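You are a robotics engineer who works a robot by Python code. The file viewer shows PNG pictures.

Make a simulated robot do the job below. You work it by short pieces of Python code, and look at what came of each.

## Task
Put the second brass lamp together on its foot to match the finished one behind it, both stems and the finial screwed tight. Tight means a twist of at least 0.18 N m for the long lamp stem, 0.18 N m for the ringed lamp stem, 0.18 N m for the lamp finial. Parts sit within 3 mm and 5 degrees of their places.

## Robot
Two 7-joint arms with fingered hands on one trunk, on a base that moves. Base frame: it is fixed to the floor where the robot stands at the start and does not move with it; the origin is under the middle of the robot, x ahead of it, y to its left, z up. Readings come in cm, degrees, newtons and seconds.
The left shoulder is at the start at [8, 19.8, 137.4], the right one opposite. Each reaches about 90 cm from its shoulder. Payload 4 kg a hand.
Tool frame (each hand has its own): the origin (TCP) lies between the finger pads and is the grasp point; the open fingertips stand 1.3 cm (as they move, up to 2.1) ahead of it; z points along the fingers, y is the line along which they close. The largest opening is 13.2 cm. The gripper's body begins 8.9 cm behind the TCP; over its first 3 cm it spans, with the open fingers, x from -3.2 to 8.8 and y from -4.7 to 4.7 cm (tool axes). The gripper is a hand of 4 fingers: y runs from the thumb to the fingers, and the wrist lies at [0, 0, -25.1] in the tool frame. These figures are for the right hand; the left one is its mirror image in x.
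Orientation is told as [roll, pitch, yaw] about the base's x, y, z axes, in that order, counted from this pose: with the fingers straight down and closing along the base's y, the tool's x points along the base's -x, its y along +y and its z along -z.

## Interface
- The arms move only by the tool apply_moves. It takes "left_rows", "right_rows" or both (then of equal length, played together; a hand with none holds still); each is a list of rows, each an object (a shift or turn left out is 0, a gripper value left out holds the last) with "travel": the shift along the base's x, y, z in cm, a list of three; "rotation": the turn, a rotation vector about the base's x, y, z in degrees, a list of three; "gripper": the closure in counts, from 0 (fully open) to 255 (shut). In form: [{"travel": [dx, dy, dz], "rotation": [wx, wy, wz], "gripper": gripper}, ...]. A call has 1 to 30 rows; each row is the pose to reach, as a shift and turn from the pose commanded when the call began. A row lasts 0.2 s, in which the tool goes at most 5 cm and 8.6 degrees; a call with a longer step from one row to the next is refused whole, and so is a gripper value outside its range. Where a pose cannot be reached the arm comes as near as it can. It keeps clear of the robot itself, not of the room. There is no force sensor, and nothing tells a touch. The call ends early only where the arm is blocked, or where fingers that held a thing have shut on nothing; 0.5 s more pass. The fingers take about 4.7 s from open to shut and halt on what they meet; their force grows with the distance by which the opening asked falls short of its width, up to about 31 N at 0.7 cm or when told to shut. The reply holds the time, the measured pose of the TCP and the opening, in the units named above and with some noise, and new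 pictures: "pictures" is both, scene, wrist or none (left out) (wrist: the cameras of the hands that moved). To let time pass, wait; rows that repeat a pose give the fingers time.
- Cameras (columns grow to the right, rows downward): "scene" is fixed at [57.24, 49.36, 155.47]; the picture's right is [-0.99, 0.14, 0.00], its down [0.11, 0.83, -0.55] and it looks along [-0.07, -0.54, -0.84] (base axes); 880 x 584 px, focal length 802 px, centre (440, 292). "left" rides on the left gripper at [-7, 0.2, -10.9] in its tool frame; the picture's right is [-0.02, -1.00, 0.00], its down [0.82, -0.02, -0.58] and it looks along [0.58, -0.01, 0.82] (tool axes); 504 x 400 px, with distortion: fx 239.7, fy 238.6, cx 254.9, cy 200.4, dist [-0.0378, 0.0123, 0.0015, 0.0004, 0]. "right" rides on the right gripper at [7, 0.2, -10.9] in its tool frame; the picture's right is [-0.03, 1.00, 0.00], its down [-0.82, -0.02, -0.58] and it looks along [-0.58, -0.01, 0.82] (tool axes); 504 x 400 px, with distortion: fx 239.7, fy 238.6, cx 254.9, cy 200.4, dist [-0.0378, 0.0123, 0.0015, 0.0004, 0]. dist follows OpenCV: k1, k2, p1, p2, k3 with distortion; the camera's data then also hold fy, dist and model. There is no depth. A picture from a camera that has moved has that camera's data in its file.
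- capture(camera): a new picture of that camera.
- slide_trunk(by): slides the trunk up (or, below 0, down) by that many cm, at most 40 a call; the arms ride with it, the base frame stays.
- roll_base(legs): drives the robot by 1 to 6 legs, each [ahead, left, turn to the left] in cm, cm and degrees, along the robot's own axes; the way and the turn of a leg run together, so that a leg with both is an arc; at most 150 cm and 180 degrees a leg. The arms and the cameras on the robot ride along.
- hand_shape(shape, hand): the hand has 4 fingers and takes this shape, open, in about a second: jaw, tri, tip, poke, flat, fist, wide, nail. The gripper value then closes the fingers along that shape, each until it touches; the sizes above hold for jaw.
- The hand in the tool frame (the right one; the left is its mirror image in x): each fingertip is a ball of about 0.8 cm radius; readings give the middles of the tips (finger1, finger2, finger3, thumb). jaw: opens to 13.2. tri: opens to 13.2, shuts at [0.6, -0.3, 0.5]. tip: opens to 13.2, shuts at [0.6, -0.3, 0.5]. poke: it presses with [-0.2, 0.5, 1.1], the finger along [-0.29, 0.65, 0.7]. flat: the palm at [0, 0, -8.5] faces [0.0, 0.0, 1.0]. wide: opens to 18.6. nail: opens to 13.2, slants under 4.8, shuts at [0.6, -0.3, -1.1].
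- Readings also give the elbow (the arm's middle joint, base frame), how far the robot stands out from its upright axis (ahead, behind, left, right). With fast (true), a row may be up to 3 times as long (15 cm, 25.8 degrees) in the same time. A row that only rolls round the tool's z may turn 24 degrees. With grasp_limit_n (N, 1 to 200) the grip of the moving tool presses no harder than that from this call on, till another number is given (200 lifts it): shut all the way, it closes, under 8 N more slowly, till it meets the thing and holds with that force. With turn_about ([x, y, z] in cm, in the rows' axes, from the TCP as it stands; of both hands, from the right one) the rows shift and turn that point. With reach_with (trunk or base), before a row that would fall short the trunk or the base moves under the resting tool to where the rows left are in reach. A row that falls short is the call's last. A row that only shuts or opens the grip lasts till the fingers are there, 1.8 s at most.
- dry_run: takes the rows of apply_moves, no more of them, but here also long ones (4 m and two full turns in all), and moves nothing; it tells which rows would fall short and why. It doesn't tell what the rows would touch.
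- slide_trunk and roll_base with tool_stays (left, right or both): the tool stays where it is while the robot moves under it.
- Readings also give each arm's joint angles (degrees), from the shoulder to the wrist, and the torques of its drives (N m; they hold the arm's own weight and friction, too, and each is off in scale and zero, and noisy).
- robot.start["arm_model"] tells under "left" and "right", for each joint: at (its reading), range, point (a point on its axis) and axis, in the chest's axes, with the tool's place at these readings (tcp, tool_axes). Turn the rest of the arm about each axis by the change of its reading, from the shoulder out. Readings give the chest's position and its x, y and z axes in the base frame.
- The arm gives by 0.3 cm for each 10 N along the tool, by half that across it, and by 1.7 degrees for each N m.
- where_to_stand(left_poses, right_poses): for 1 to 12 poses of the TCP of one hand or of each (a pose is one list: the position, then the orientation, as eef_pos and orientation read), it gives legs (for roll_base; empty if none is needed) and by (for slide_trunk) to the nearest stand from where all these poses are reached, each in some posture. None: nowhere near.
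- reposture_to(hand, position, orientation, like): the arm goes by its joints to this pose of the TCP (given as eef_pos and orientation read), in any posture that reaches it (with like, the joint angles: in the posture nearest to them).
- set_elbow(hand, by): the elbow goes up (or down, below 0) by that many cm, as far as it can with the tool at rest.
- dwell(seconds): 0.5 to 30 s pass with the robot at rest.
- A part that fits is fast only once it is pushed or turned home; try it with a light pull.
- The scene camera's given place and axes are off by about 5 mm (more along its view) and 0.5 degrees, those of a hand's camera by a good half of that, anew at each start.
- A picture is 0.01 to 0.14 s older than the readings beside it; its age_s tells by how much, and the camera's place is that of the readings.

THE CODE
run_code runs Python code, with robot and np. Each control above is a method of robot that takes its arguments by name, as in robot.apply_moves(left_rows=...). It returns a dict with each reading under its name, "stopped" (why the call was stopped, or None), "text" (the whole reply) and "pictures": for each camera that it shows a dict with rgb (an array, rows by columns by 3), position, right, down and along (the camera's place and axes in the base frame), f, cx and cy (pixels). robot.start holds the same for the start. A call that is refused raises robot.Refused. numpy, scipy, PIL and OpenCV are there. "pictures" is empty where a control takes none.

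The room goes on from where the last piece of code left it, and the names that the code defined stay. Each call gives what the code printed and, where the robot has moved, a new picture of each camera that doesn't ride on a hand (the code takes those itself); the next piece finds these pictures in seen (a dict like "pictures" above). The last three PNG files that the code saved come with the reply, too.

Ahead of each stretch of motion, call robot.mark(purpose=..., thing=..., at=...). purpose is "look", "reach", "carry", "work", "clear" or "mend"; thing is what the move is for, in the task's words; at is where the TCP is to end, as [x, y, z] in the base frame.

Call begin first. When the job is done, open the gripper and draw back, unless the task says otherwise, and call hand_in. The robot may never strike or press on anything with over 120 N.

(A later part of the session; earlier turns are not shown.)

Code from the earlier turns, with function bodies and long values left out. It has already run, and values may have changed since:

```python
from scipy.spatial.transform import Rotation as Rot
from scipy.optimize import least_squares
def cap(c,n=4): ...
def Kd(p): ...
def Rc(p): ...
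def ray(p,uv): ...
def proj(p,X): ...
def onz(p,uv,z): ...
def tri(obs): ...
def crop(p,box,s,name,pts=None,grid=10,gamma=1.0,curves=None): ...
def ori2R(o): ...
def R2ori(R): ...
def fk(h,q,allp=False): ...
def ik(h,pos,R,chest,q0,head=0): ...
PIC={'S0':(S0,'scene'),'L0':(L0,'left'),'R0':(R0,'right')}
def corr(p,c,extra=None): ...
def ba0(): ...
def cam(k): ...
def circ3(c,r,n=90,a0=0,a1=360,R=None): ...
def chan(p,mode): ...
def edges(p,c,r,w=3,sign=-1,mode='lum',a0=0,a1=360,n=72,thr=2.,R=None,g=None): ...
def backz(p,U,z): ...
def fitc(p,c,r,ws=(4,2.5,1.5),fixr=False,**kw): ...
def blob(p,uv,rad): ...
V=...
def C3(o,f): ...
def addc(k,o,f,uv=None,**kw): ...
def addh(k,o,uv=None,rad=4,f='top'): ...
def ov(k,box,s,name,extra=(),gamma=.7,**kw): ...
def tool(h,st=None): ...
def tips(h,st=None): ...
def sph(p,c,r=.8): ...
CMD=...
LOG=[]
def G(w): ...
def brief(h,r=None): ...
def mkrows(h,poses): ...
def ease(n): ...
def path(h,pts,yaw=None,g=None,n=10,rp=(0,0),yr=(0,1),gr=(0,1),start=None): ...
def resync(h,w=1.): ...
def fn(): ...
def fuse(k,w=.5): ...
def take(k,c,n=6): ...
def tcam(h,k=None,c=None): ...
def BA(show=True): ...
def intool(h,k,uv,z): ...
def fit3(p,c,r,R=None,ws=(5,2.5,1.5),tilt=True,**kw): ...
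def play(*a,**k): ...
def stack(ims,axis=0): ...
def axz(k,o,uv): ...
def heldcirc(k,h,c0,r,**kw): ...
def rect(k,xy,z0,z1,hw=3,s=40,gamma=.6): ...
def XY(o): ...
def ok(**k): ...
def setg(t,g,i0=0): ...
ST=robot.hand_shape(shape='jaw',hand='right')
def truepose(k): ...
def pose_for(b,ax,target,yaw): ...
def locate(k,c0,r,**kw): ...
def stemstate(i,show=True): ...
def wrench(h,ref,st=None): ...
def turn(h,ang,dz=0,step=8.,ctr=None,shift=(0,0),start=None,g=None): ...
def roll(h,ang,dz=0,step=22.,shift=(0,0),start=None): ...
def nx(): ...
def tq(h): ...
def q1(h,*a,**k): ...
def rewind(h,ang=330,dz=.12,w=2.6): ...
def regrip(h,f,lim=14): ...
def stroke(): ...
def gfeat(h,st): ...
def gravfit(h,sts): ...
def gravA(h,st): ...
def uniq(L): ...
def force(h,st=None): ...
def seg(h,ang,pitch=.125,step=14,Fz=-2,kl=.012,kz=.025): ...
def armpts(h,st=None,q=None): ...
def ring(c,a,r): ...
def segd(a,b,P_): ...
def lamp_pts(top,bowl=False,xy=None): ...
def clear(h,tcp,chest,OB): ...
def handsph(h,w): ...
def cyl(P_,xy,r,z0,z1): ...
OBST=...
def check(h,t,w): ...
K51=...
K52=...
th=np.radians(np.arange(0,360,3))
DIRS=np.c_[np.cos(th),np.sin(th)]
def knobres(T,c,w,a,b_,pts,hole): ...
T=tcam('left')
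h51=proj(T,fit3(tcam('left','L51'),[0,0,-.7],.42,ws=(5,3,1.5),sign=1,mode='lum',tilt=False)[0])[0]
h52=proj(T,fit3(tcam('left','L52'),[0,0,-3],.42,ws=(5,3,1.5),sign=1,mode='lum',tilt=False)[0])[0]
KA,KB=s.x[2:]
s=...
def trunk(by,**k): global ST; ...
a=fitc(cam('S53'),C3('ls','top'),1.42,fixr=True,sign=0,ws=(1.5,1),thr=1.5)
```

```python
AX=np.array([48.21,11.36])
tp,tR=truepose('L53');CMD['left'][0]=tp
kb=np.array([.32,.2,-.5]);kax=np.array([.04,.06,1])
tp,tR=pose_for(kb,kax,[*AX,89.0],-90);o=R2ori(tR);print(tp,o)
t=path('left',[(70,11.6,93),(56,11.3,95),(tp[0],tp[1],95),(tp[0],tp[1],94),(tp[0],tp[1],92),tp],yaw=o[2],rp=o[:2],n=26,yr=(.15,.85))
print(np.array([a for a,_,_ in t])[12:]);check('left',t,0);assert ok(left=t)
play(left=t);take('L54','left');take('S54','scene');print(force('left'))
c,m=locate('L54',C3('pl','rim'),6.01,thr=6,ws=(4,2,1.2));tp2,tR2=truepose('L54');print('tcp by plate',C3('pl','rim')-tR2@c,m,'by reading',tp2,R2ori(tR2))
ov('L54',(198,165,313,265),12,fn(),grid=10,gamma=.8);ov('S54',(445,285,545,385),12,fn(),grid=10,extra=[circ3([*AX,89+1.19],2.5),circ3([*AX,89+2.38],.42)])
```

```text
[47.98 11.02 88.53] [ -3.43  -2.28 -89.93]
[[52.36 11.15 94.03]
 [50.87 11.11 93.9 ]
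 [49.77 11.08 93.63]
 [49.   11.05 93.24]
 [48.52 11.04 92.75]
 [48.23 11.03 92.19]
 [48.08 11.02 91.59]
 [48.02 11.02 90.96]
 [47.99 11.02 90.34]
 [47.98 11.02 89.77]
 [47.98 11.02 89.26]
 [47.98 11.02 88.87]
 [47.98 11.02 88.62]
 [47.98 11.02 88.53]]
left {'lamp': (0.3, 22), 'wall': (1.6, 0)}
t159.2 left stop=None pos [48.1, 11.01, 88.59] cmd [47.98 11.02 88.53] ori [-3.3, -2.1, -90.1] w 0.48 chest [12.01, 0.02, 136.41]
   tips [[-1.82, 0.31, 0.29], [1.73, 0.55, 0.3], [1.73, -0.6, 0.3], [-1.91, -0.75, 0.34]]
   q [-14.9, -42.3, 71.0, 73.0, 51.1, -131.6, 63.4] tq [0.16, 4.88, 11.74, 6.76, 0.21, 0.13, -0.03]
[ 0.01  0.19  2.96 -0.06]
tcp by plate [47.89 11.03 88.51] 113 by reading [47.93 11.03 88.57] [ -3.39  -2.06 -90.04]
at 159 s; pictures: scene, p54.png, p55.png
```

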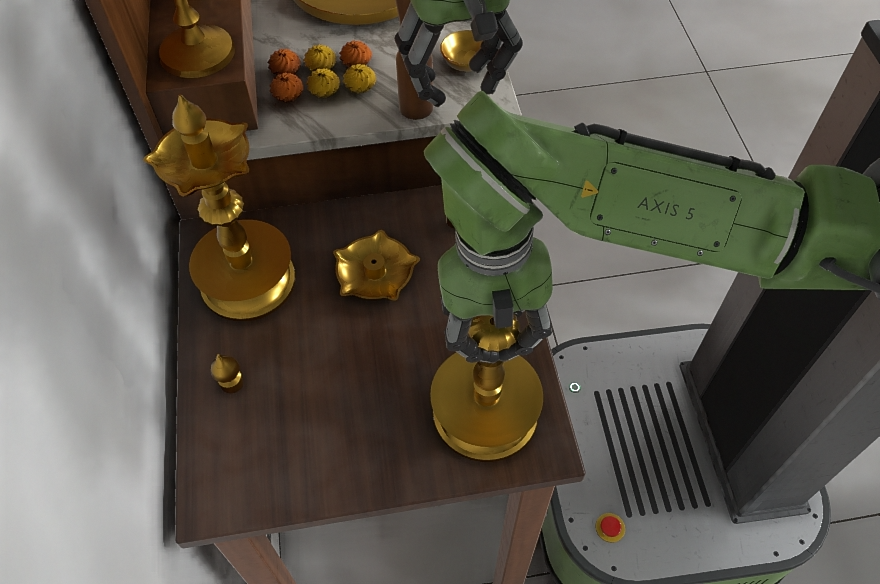

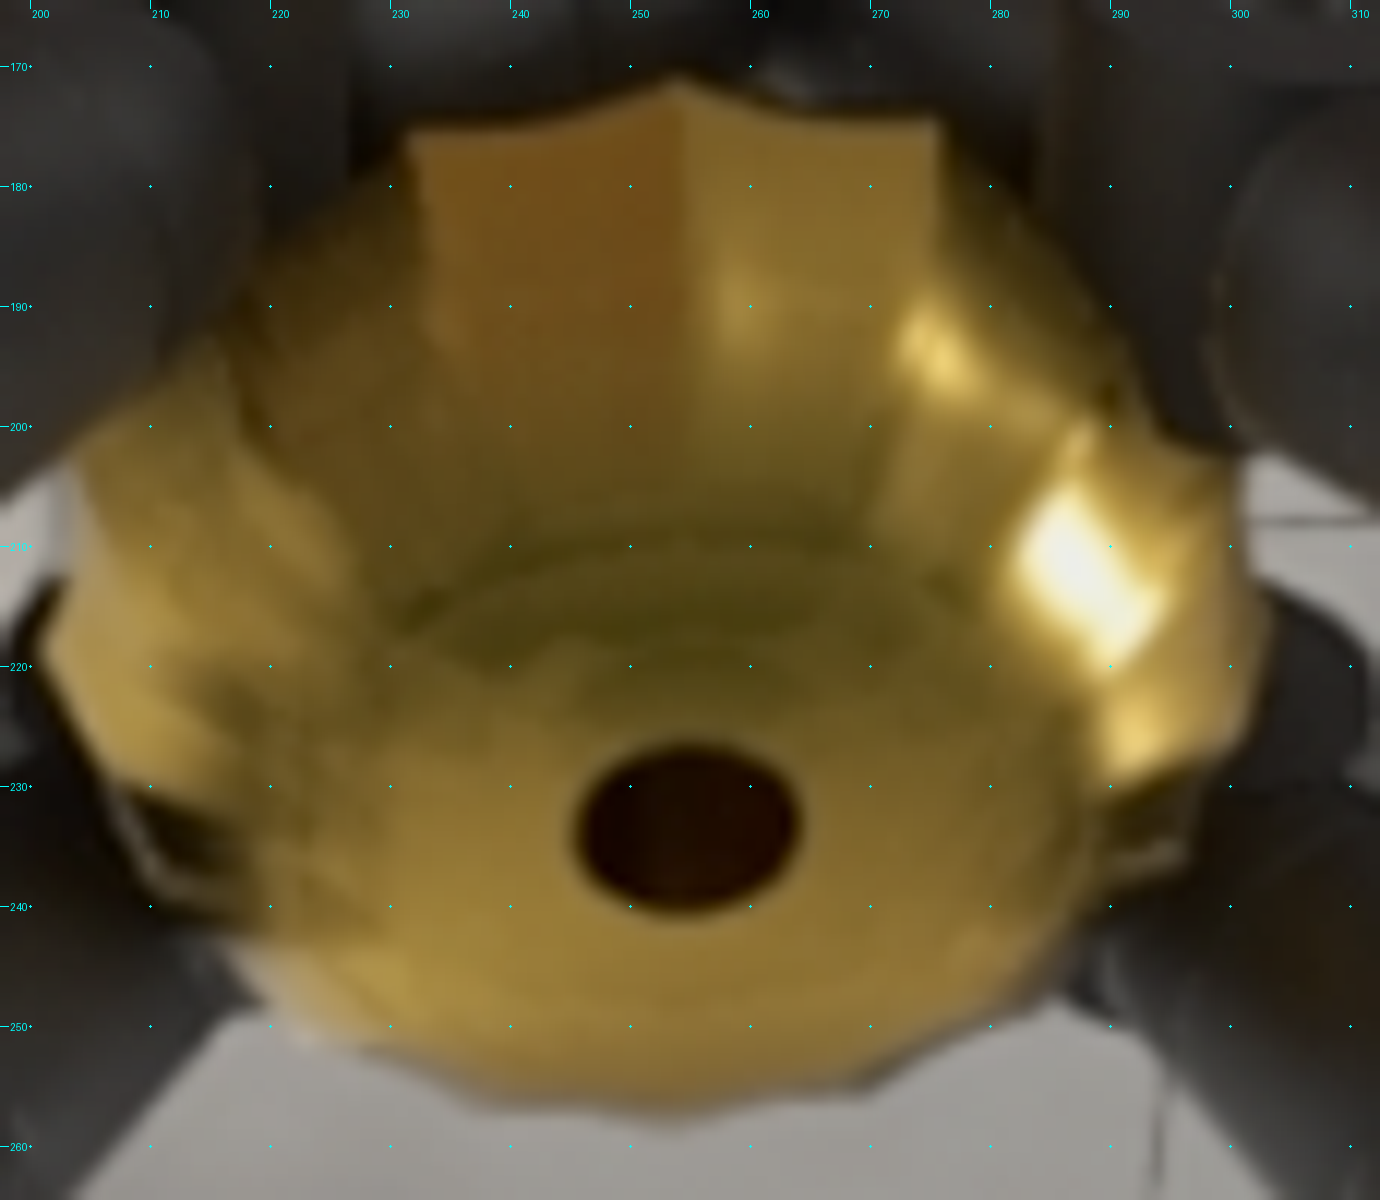

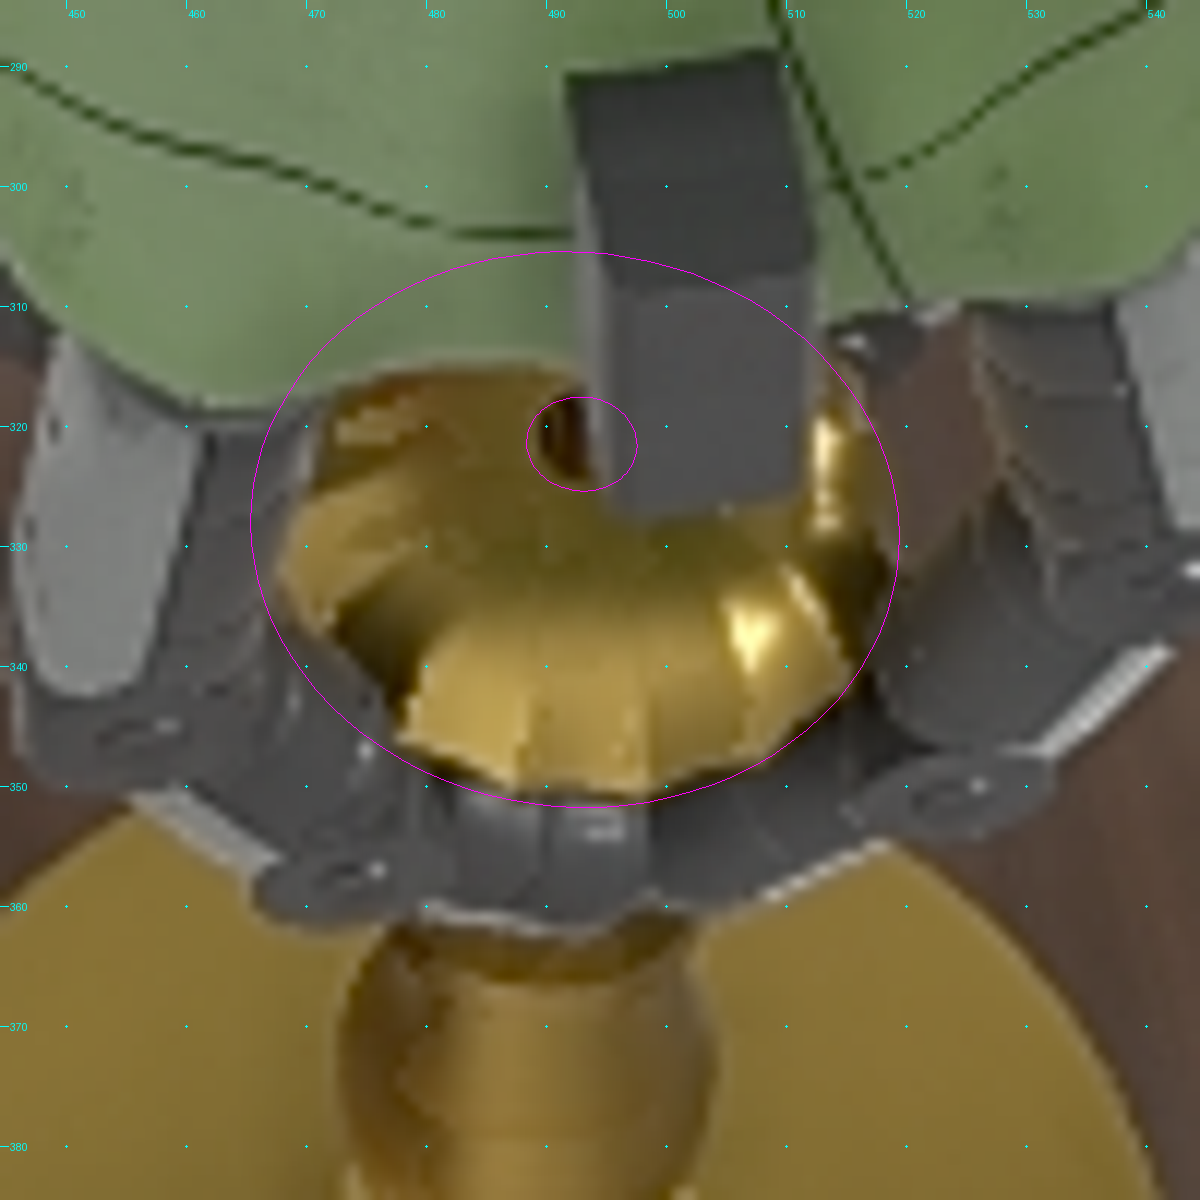

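```python
K54=np.array([(231.2,175),(253.8,170.3),(276,174.2),(303.8,216.3),(296.8,236.3),(269.8,256.8),(253,259.3),(236.5,258),(222,252),(200.5,218.8)])
KS=np.array([(467.3,333),(477,346.3),(487.3,350.5),(498.3,351),(508,347.3),(515.5,340.5)])
h54=proj(T,fit3(tcam('left','L54'),[0,0,-3],.42,ws=(5,3,1.5),sign=1,mode='lum',tilt=False)[0])[0]
Lc=cam('L54');Lc['position']=Lc['position']+[-.03,0,-.04]
def kw_(p,x,pts,hole):
    q=dict(p); F=np.diag([1,-1,-1.]); q['position']=F@p['position']
    for a in('right','down','along'): q[a]=F@p[a]
    return knobres(q,F@x[:3],x[3:],KA,KB,pts,hole)
s=least_squares(lambda x:np.r_[kw_(Lc,x,K54,h54),1.5*kw_(cam('S54'),x,KS,np.array([493.8,320.5]))],[*AX,90.2,0,0],loss='soft_l1',f_scale=.5)
a=np.diag([1,-1,-1.])@Rot.from_rotvec([*s.x[3:],0]).as_matrix()[:,2];bot=s.x[:3]+1.19*a;print(s.x[:3],a*100,'bottom',bot,s.fun)
d=np.clip(AX-bot[:2],-.15,.15);print(d)
p=CMD['left'][0]+[*d,0]
play(left=path('left',[p,p-[0,0,.1],p-[0,0,1.0]],rp=None,n=8));take('L55','left');take('S55','scene');print(force('left'))
stack([ov(k,(170,130,340,280),5,None,grid=0) for k in('L54','L55')],1)
```

```text
[48.17 11.27 90.32] [  2.58  -1.74 -99.95] bottom [48.2  11.25 89.14] [-1.01 -0.87 -0.68 -0.73 -0.27  0.52 -0.12  0.1  -0.26 -0.64  0.23  0.87 -1.08 -0.46 -0.77 -0.48 -0.85 -0.78 -0.16 -1.44]
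[0.01 0.11]
t161.2 left stop=None pos [47.9, 11.13, 87.53] cmd [47.99 11.13 87.53] ori [-3.4, -2.2, -90.1] w 0.48 chest [12.01, 0.02, 136.41]
   tips [[-1.79, 0.37, 0.29], [1.73, 0.55, 0.3], [1.73, -0.6, 0.3], [-1.91, -0.75, 0.34]]
   q [-14.6, -41.6, 69.2, 72.9, 49.8, -129.7, 61.9] tq [-0.11, 5.46, 11.64, 6.39, 0.19, 0.24, -0.15]
[ 1.47 -0.11  1.22  0.07]
at 161 s; pictures: scene, p56.png
```

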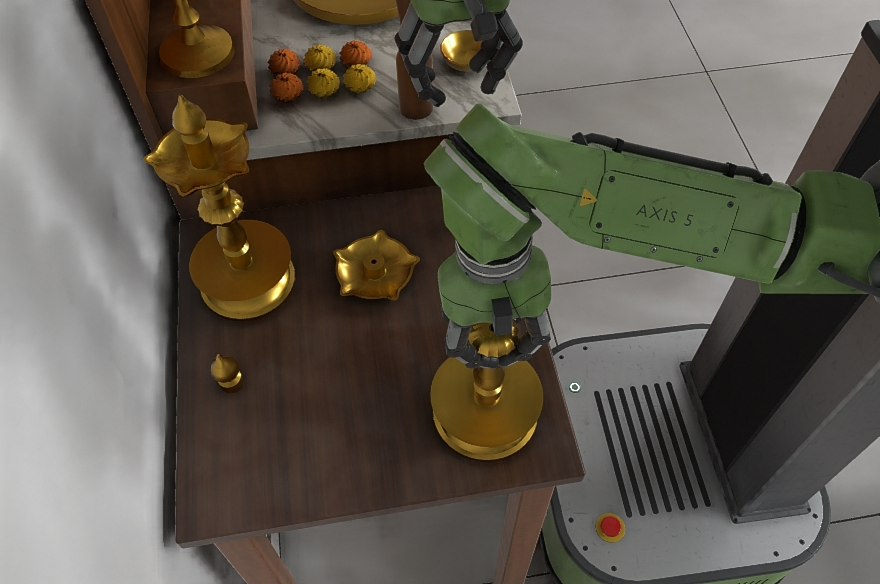

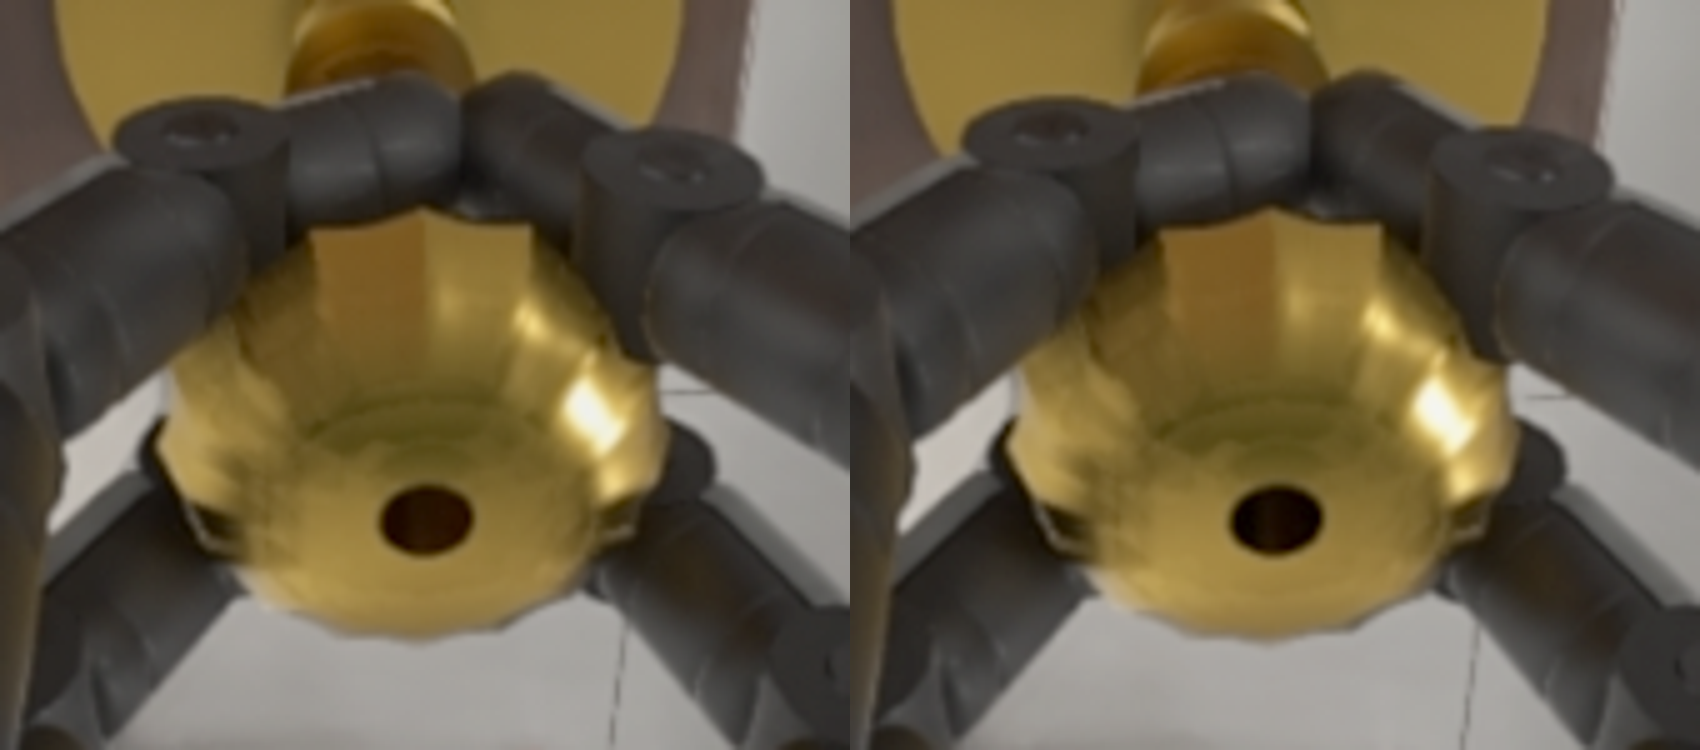

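```python
p=CMD['left'][0]+[-.03,0,-1.05]
play(left=path('left',[p],rp=None,n=5));take('L56','left');print(force('left'))
u=blob(PIC['L56'][0],(255,233),13);print(u)
assert abs(u[1]-233)<5
R_=CMD['left'][1]
play(left=[(p-[0,0,.02*i],R_,G(w)) for i,w in enumerate([1.3,1.7,2.1,2.5,2.9,3.3,3.7,4.1,4.6,5.2],1)]);take('L57','left');take('S57','scene');print(force('left'))
stack([ov(k,(170,130,340,280),5,None,grid=0) for k in('L56','L57')],1)
ov('S57',(445,295,545,395),9,fn(),grid=0,extra=[circ3([*AX,85.26+1.19],2.5),circ3([*AX,85.26+2.38],.42)])
```

```text
t162.6 left stop=None pos [47.94, 11.12, 86.5] cmd [47.96 11.13 86.48] ori [-3.3, -2.1, -90.1] w 0.5 chest [11.81, 0.0, 136.22]
   tips [[-1.79, 0.37, 0.29], [1.73, 0.55, 0.3], [1.74, -0.49, 0.25], [-1.91, -0.75, 0.34]]
   q [-14.6, -40.5, 67.1, 73.5, 49.3, -128.9, 61.3] tq [-0.2, 3.89, 10.37, 5.43, 0.11, 0.05, -0.05]
[-0.06  0.39 -0.74 -0.03]
[254.71 232.15]
t166.3 left stop=None pos [47.8, 11.35, 86.4] cmd [47.96 11.13 86.28] ori [-3.3, -2.1, -90.0] w 5.06 chest [11.81, 0.0, 136.21]
   tips [[-1.84, 3.43, 0.65], [1.82, 3.3, 0.53], [1.91, -3.29, 0.5], [-1.86, -3.4, 0.46]]
   q [-14.6, -40.4, 66.6, 73.6, 48.9, -128.4, 60.9] tq [-0.18, 4.14, 10.4, 5.75, 0.17, 0.17, -0.1]
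[ 0.59  0.   -0.72  0.02]
at 166 s; pictures: scene, p57.png, p58.png
```

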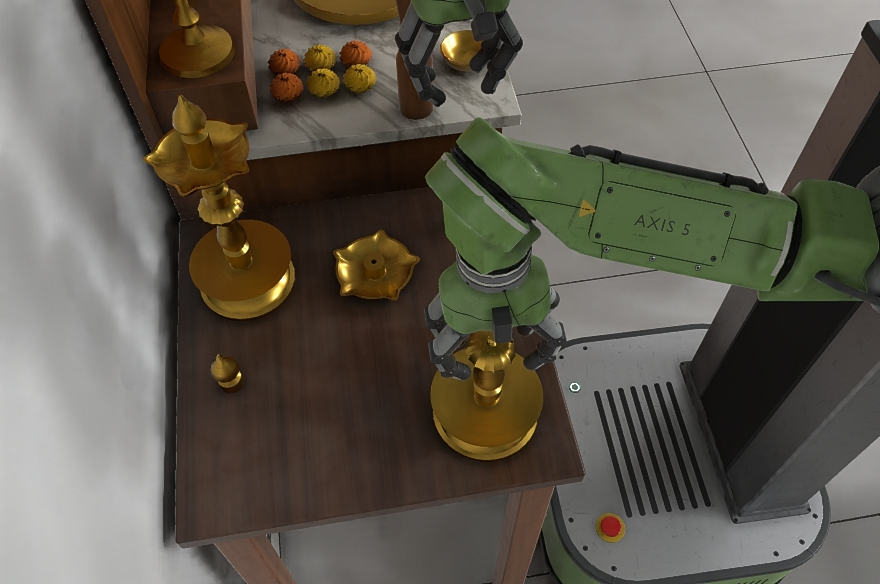

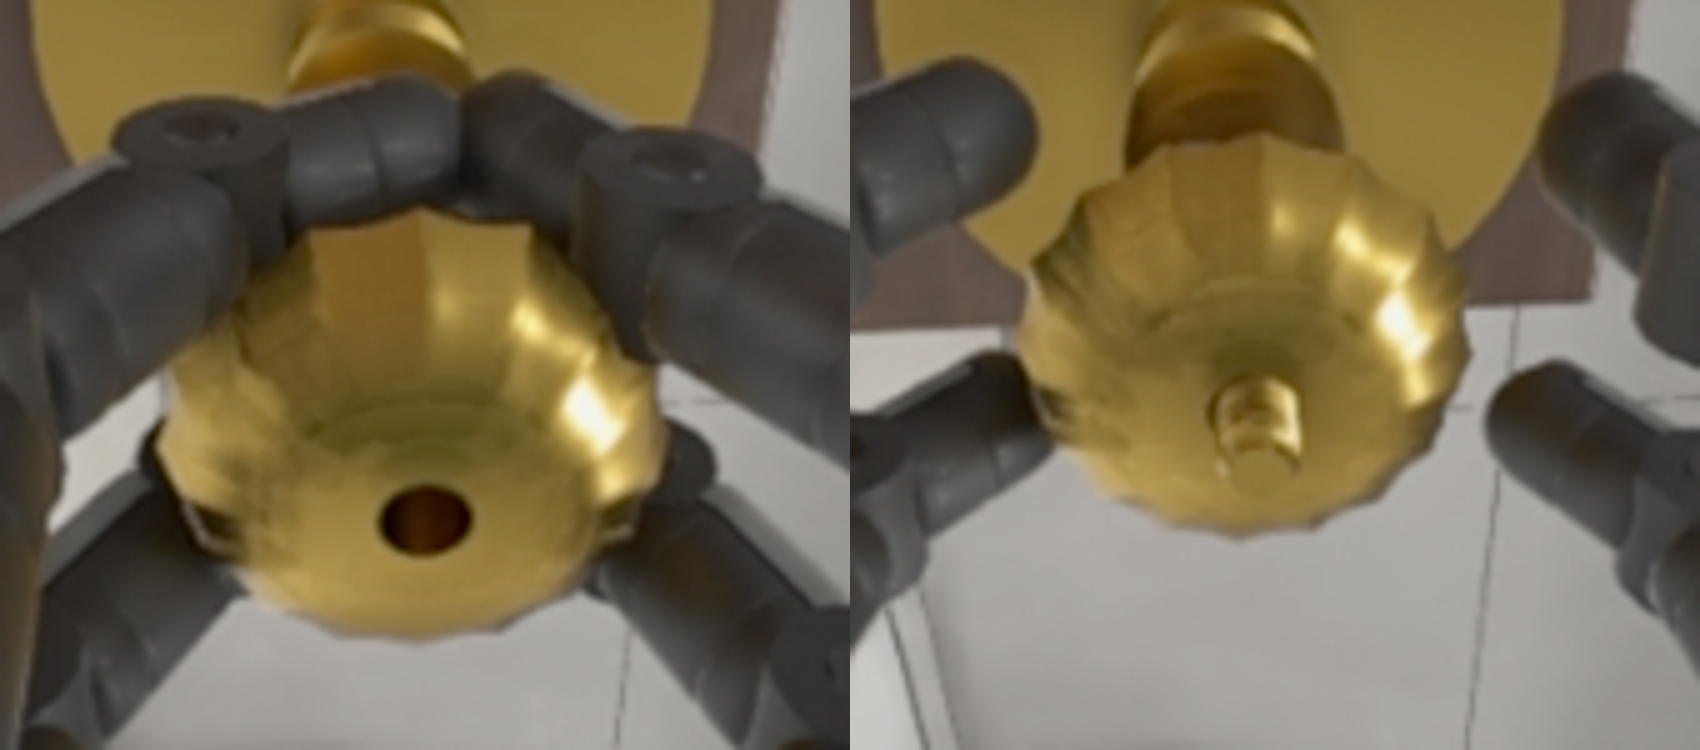

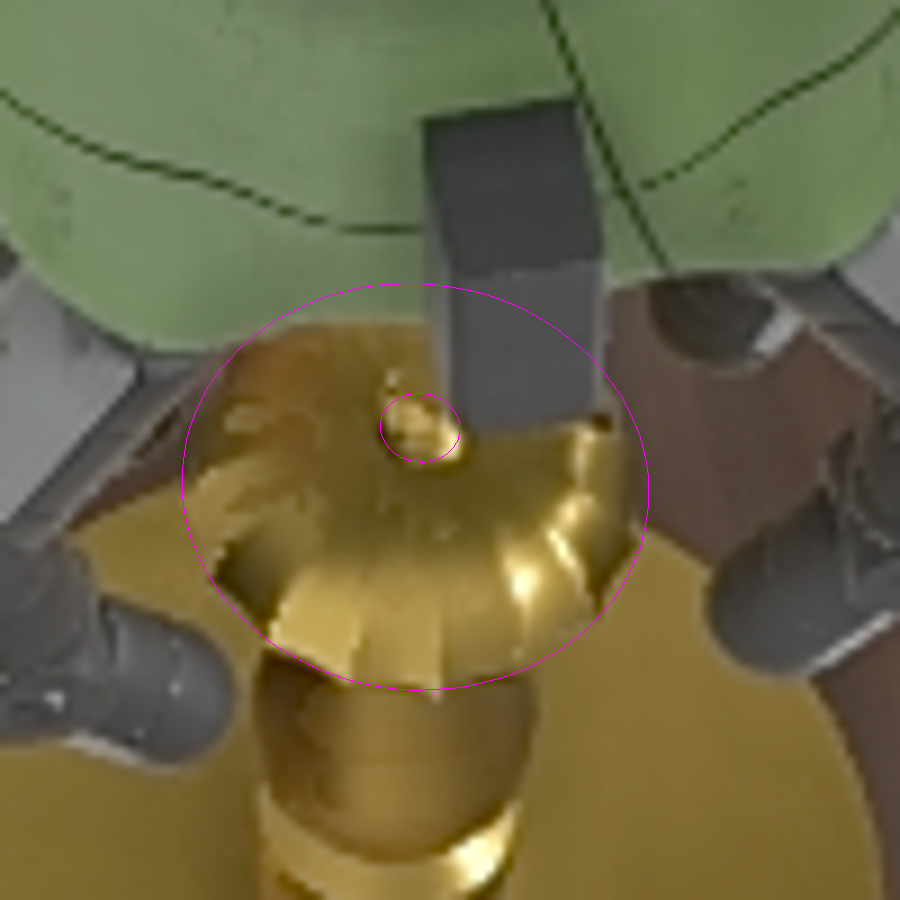

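```python
OBST.pop('knob');OBST['lamp'].append((AX,2.45,85.6,87.3))
tp,tR=truepose('R53');print(tp,R2ori(tR));CMD['right']=[tp,ori2R(.6*R2ori(tR)+.4*R2ori(CMD['right'][1]))]
tl=path('left',[(*AX,91),(*AX,94),(*AX,95),(55,20,93),(54,34,91),(45,42,91)],yaw=-70,n=20,yr=(.25,1))
tr=path('right',[(*XY('ring'),90),(*XY('ring'),85),(*XY('ring'),78.5)],n=20,g=G(3.3))
check('left',tl,5.1);check('right',tr,3.3);assert ok(left=tl,right=tr)
robot.mark(purpose='reach',thing='ringed lamp stem',at=[*XY('ring'),76.6])
play(left=tl,right=tr);take('R58','right');take('S58','scene')
print(*fit3(tcam('right','R58'),[0,0,.8],1.41,ws=(6,3,1.5),mode='lum',thr=3,sign=0,tilt=False))
ov('R58',(190,110,320,240),8,fn(),grid=0,extra=[circ3([*XY('ring'),z],1.45,a0=-20,a1=80) for z in(71.9,73.4,74.8,76.2)])
ov('S58',(430,160,490,235),14,fn(),grid=0,extra=[circ3([*XY('ring'),z],1.45,a0=-20,a1=80) for z in(71.9,73.4,74.8,76.2)])
ov('S58',(450,310,530,390),10,fn(),grid=0,extra=[circ3([*AX,88.62],.3)])
```

```text
[ 47.55 -16.35  95.98] [ -0.18   0.17 -80.17]
left {'lamp': (0.2, 0)}
right {'ring': (0.8, 18), 'pestle': (3.8, 0), 'slab': (2.5, 18)}
t170.7 left stop=None pos [44.99, 42.13, 90.97] cmd [45. 42. 91.] ori [-0.1, -0.3, -70.1] w 5.13 chest [11.89, 0.15, 135.73]
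   tips [[-1.84, 3.43, 0.65], [1.82, 3.3, 0.53], [1.91, -3.29, 0.5], [-1.86, -3.4, 0.46]]
   q [41.7, -33.3, 68.8, 72.5, 53.0, -138.5, 31.1] tq [-0.44, 6.37, 11.22, 5.66, 0.07, 0.1, 0.02]
t170.7 right stop=None pos [47.39, -16.35, 78.68] cmd [ 47.44 -16.3   78.5 ] ori [0.0, 0.0, -80.2] w 3.52 chest [11.89, 0.15, 135.73]
   tips [[1.92, 2.47, 0.53], [-1.78, 2.53, 0.48], [-1.83, -2.48, 0.48], [1.97, -2.55, 0.45]]
   q [-7.3, -37.9, 51.5, 77.0, 144.4, 110.2, 141.7] tq [0.9, 4.0, 10.8, 5.03, 0.07, 0.01, -0.01]
[-0.08  0.07  0.9 ] [ 0. -0.  1.] 144
at 171 s; pictures: scene, p59.png, p60.png, p61.png
```

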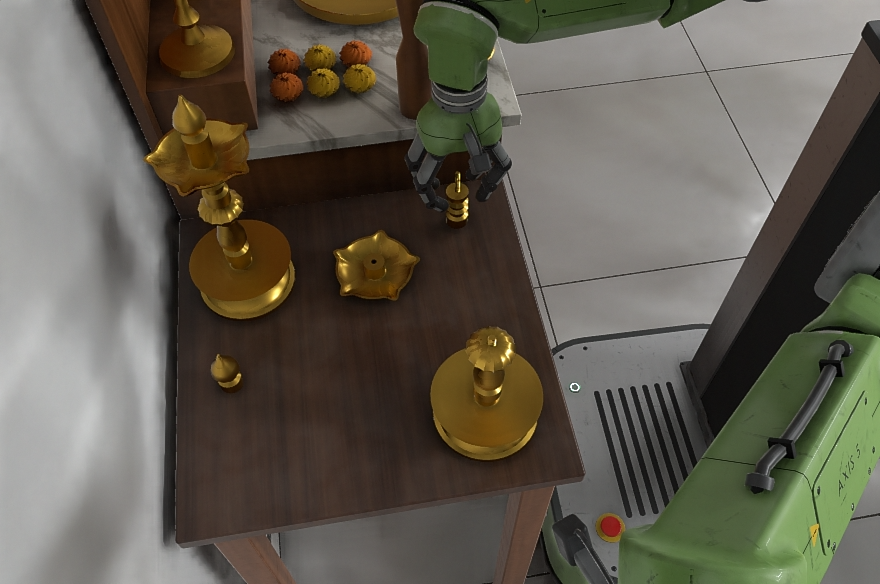

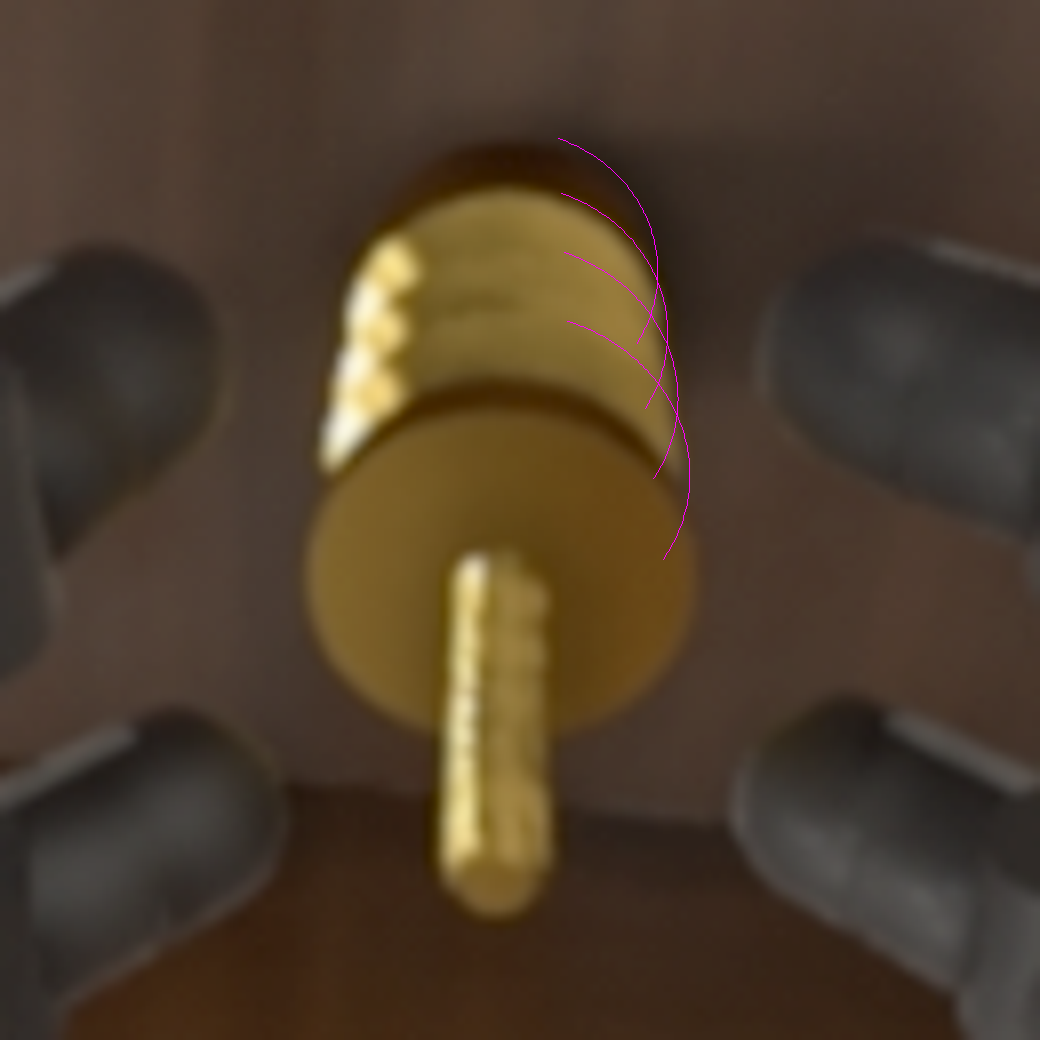

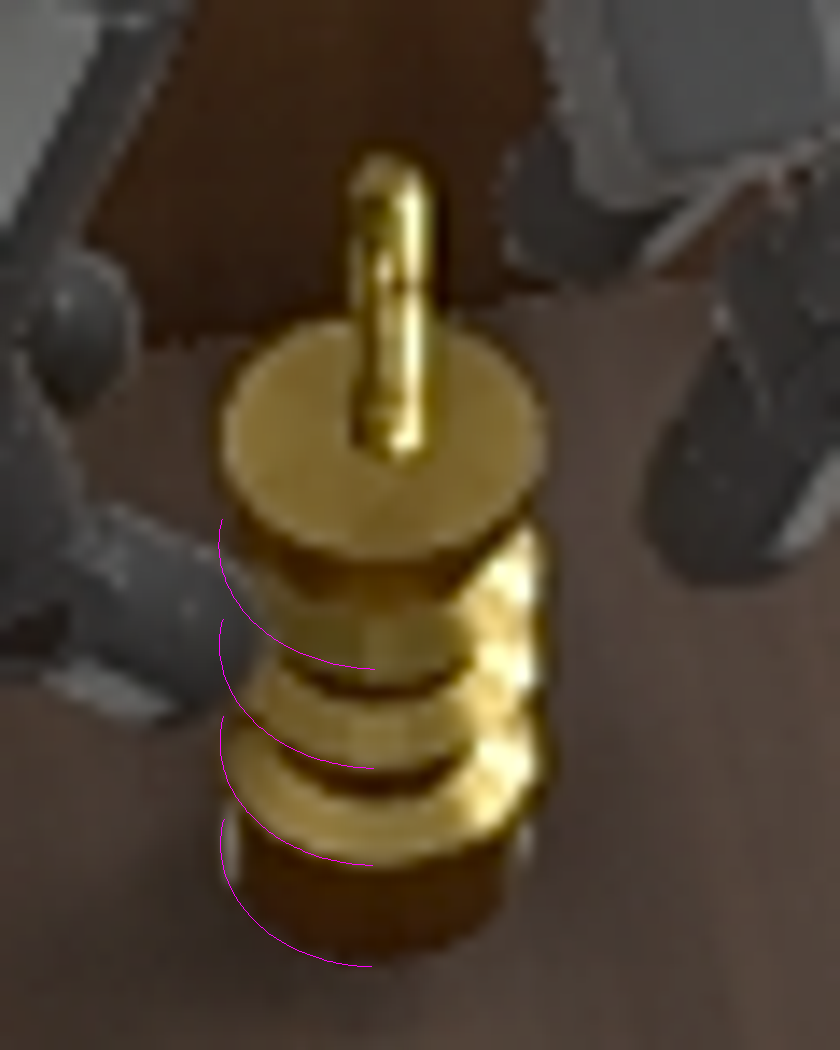

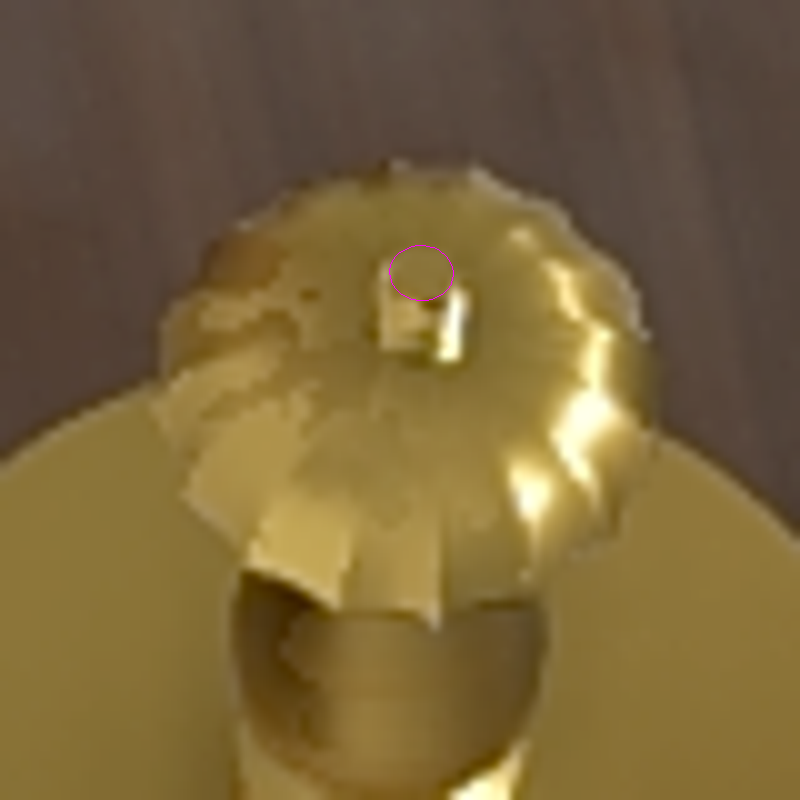

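```python
p,R_=CMD['right'];d=R_@[-.07,.07,0];tg=p+d+[0,0,-2.05]
play(right=path('right',[tg],n=5,g=G(2.4)));take('R59','right')
def flange(k,c0,r=1.41,h='right'):
    c,n,m=fit3(tcam(h,k),c0,r,ws=(6,3,1.5),mode='lum',thr=3,sign=0);print(k,'flange',c,np.round(n*100,1),m);return c
f=flange('R59',[0,0,-1.15])
play(right=[(*CMD['right'],255)],grasp_limit_n=12);take('R60','right');f=flange('R60',f);print(force('right'))
robot.mark(purpose='carry',thing='ringed lamp stem',at=[*AX,92.8])
play(right=path('right',[CMD['right'][0]+[0,0,1.2]],n=4));take('R61','right');take('S61','scene');f=flange('R61',f);print(force('right'))
stack([ov(k,(190,120,320,290),4,None,grid=0) for k in('R59','R60','R61')],1)
```

```text
t172.2 right stop=None pos [47.42, -16.24, 76.56] cmd [ 47.52 -16.36  76.45] ori [0.0, 0.0, -80.2] w 2.29 chest [11.9, 0.15, 135.73]
   tips [[1.84, 2.0, 0.57], [-1.76, 1.91, 0.66], [-1.78, -2.11, 0.49], [1.83, -2.03, 0.57]]
   q [-7.1, -35.7, 48.4, 75.1, 146.4, 106.1, 143.6] tq [0.92, 4.46, 10.7, 5.07, 0.16, -0.06, 0.0]
R59 flange [ 0.02  0.02 -1.19] [  0.   -0.3 100. ] 158
t173.9 right stop=None pos [47.41, -16.25, 76.52] cmd [ 47.52 -16.36  76.45] ori [0.0, 0.0, -80.2] w 0.03 chest [11.91, 0.15, 135.73]
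   tips [[1.86, 0.66, 0.52], [-1.81, 0.48, 0.53], [-1.74, -0.7, 0.52], [1.87, -0.59, 0.44]]
   q [-7.1, -35.7, 48.3, 75.1, 146.4, 106.1, 143.6] tq [0.84, 5.47, 10.91, 4.71, 0.03, 0.04, 0.0]
R60 flange [ 0.02 -0.04 -1.19] [ -2.1   0.1 100. ] 143
[ 0.26 -0.18  1.77  0.02]
t175.3 right stop=None pos [47.47, -16.34, 77.9] cmd [ 47.52 -16.36  77.65] ori [0.0, 0.0, -80.2] w 0.03 chest [11.93, 0.14, 135.73]
   tips [[1.75, 0.52, 0.49], [-1.81, 0.48, 0.53], [-1.8, -0.57, 0.47], [1.87, -0.59, 0.44]]
   q [-7.0, -36.8, 50.0, 76.4, 145.1, 108.7, 142.2] tq [0.87, 5.35, 11.9, 5.32, 0.1, -0.01, -0.03]
R61 flange [ 0.04 -0.07 -1.16] [-4.4  1.1 99.9] 151
[ 0.44  0.06  3.25 -0.01]
at 175 s; pictures: scene, p62.png
```

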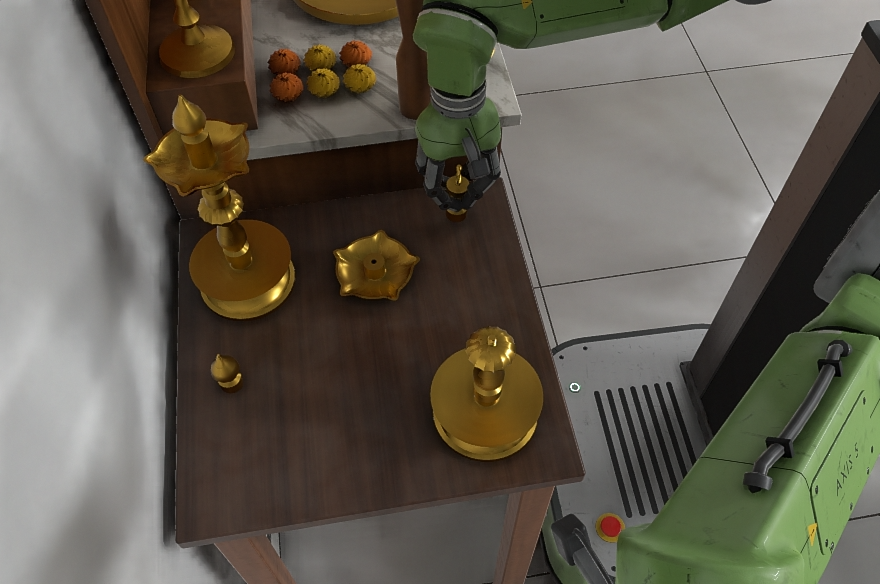

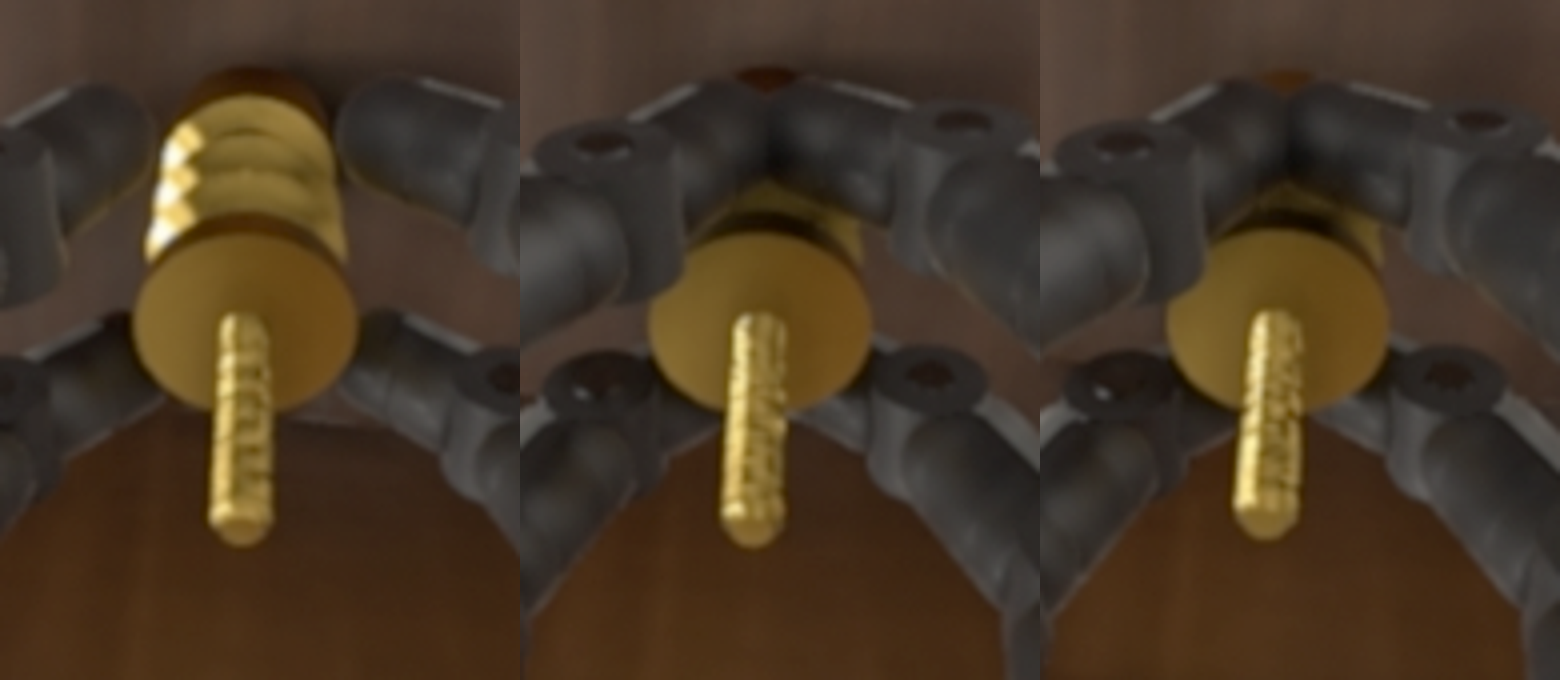

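```python
OBST.pop('ring')
t=path('right',[(47.5,-12,78),(47.5,-6,79.5)],yaw=-5,n=14);check('right',t,0);assert ok(right=t)
play(right=t);take('R62','right');f=flange('R62',f);print(force('right'))
stack([ov(k,(190,120,320,290),4,None,grid=0) for k in('R59','R61','R62')],1)
```

```text
right {'pestle': (3.9, 0), 'slab': (2.6, 0)}
t178.6 right stop=None pos [47.38, -5.82, 79.52] cmd [47.5 -6.  79.5] ori [0.2, 0.2, -4.9] w 0.03 chest [11.93, 0.17, 135.73]
   tips [[1.75, 0.52, 0.49], [-1.81, 0.48, 0.53], [-1.8, -0.57, 0.47], [1.87, -0.59, 0.44]]
   q [-26.4, -33.9, 55.6, 69.8, 143.9, 111.6, 85.0] tq [0.76, 6.99, 12.81, 5.18, 0.18, 0.03, 0.01]
R62 flange [ 0.07 -0.07 -1.21] [-4.3  1.8 99.9] 147
[0.28 0.55 2.35 0.02]
at 179 s; pictures: scene, p63.png
```

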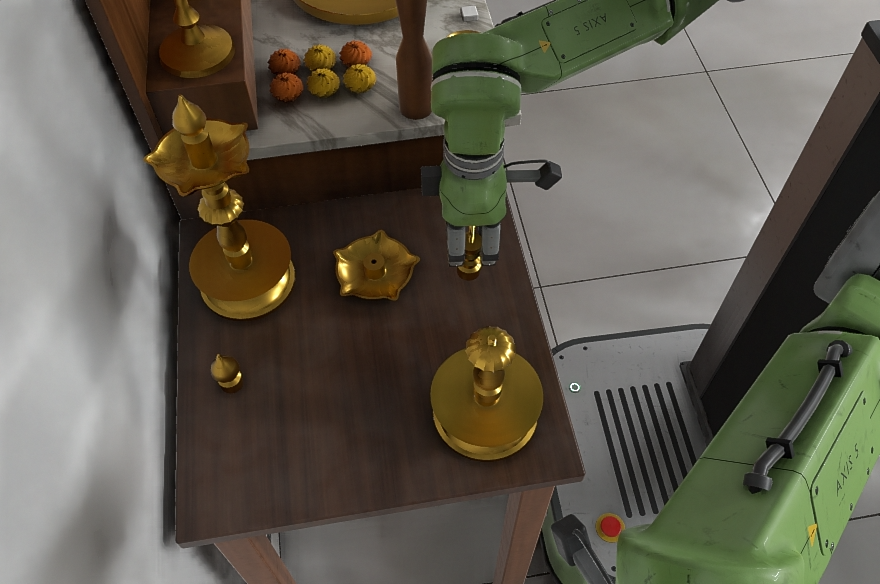

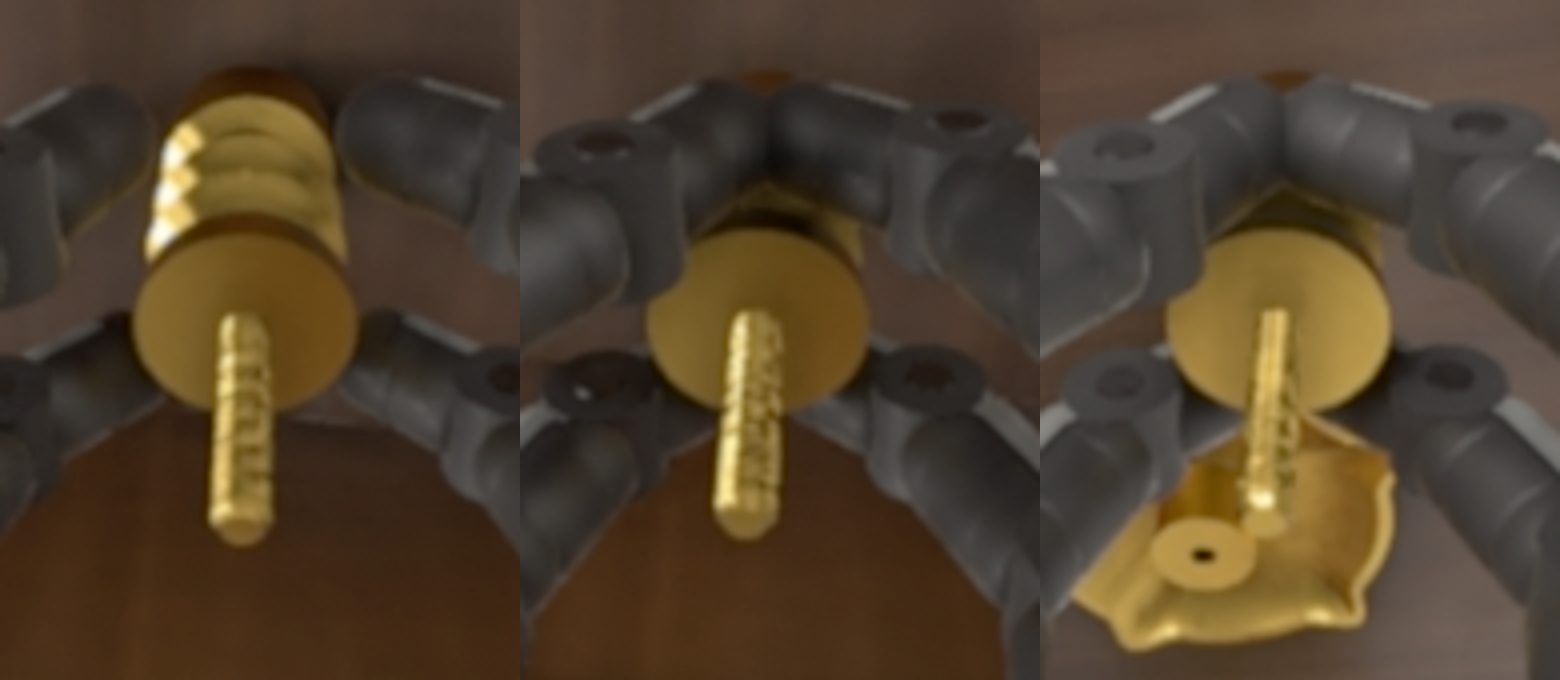

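```python
b=np.array([-.06,.03,4.61]);ax=np.array([-.02,.018,1])
tp,tR=pose_for(b,ax,[*AX,88.95],90);o=R2ori(tR);print(tp,o)
t=path('right',[(47.5,-6,92),(47.6,-4,99),(tp[0],tp[1],98),(tp[0],tp[1],96),tp],yaw=o[2],rp=o[:2],n=22,yr=(0,.95));check('right',t,0);assert ok(right=t)
print('stem bottom clearance',min(np.min([cyl(np.array([p+R@b]),*c) for c in OBST['lamp']])-1.4 for p,R,_ in t[:13]),np.array([a for a,_,_ in t])[10:17])
play(right=t);take('R63','right');take('S63','scene');f=flange('R63',f);print(force('right'))
def bypl(k):
    c,m=locate(k,C3('pl','rim'),6.01,thr=6,ws=(4,2,1.2));tp2,tR2=truepose(k);x=C3('pl','rim')-tR2@c;print('tcp by plate',x,m,'by reading',tp2,R2ori(tR2),'cmd',CMD[PIC[k][1]][0],R2ori(CMD[PIC[k][1]][1]));return x
bypl('R63')
ov('R63',(170,40,340,280),5,fn(),grid=0,extra=[circ3(C3('pl','rim'),6.01),circ3([*AX,86.45],2.5)])
ov('S63',(450,280,540,370),12,fn(),grid=0,extra=[circ3([*AX,88.95],1.38),circ3([*AX,88.95+5.8],1.41)])
```

```text
[48.16 11.39 93.56] [-1.03  1.15 89.99]
right {'lamp': (3.8, 21)}
stem bottom clearance 3.6031995685671663 [[47.86  3.32 96.35]
 [47.94  5.41 96.68]
 [48.01  7.28 96.69]
 [48.06  8.81 96.45]
 [48.1   9.94 96.06]
 [48.13 10.68 95.57]
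 [48.15 11.11 95.07]]
t183.8 right stop=None pos [48.15, 11.43, 93.69] cmd [48.16 11.39 93.56] ori [-0.9, 1.0, 90.1] w 0.03 chest [11.94, 0.14, 135.8]
   tips [[1.75, 0.52, 0.49], [-1.81, 0.48, 0.53], [-1.8, -0.57, 0.47], [1.87, -0.59, 0.44]]
   q [-48.5, -17.5, 79.6, 41.6, 131.2, 130.7, 0.6] tq [-0.02, 14.91, 16.62, 5.27, -0.14, 0.03, 0.0]
R63 flange [ 0.07 -0.07 -1.2 ] [-3.6  1.4 99.9] 119
[-0.12 -0.7   3.02 -0.  ]
tcp by plate [48.19 11.41 93.56] 134 by reading [48.17 11.46 93.61] [-0.89  1.   90.13] cmd [48.16 11.39 93.56] [-1.03  1.15 89.99]
at 184 s; pictures: scene, p64.png, p65.png
```

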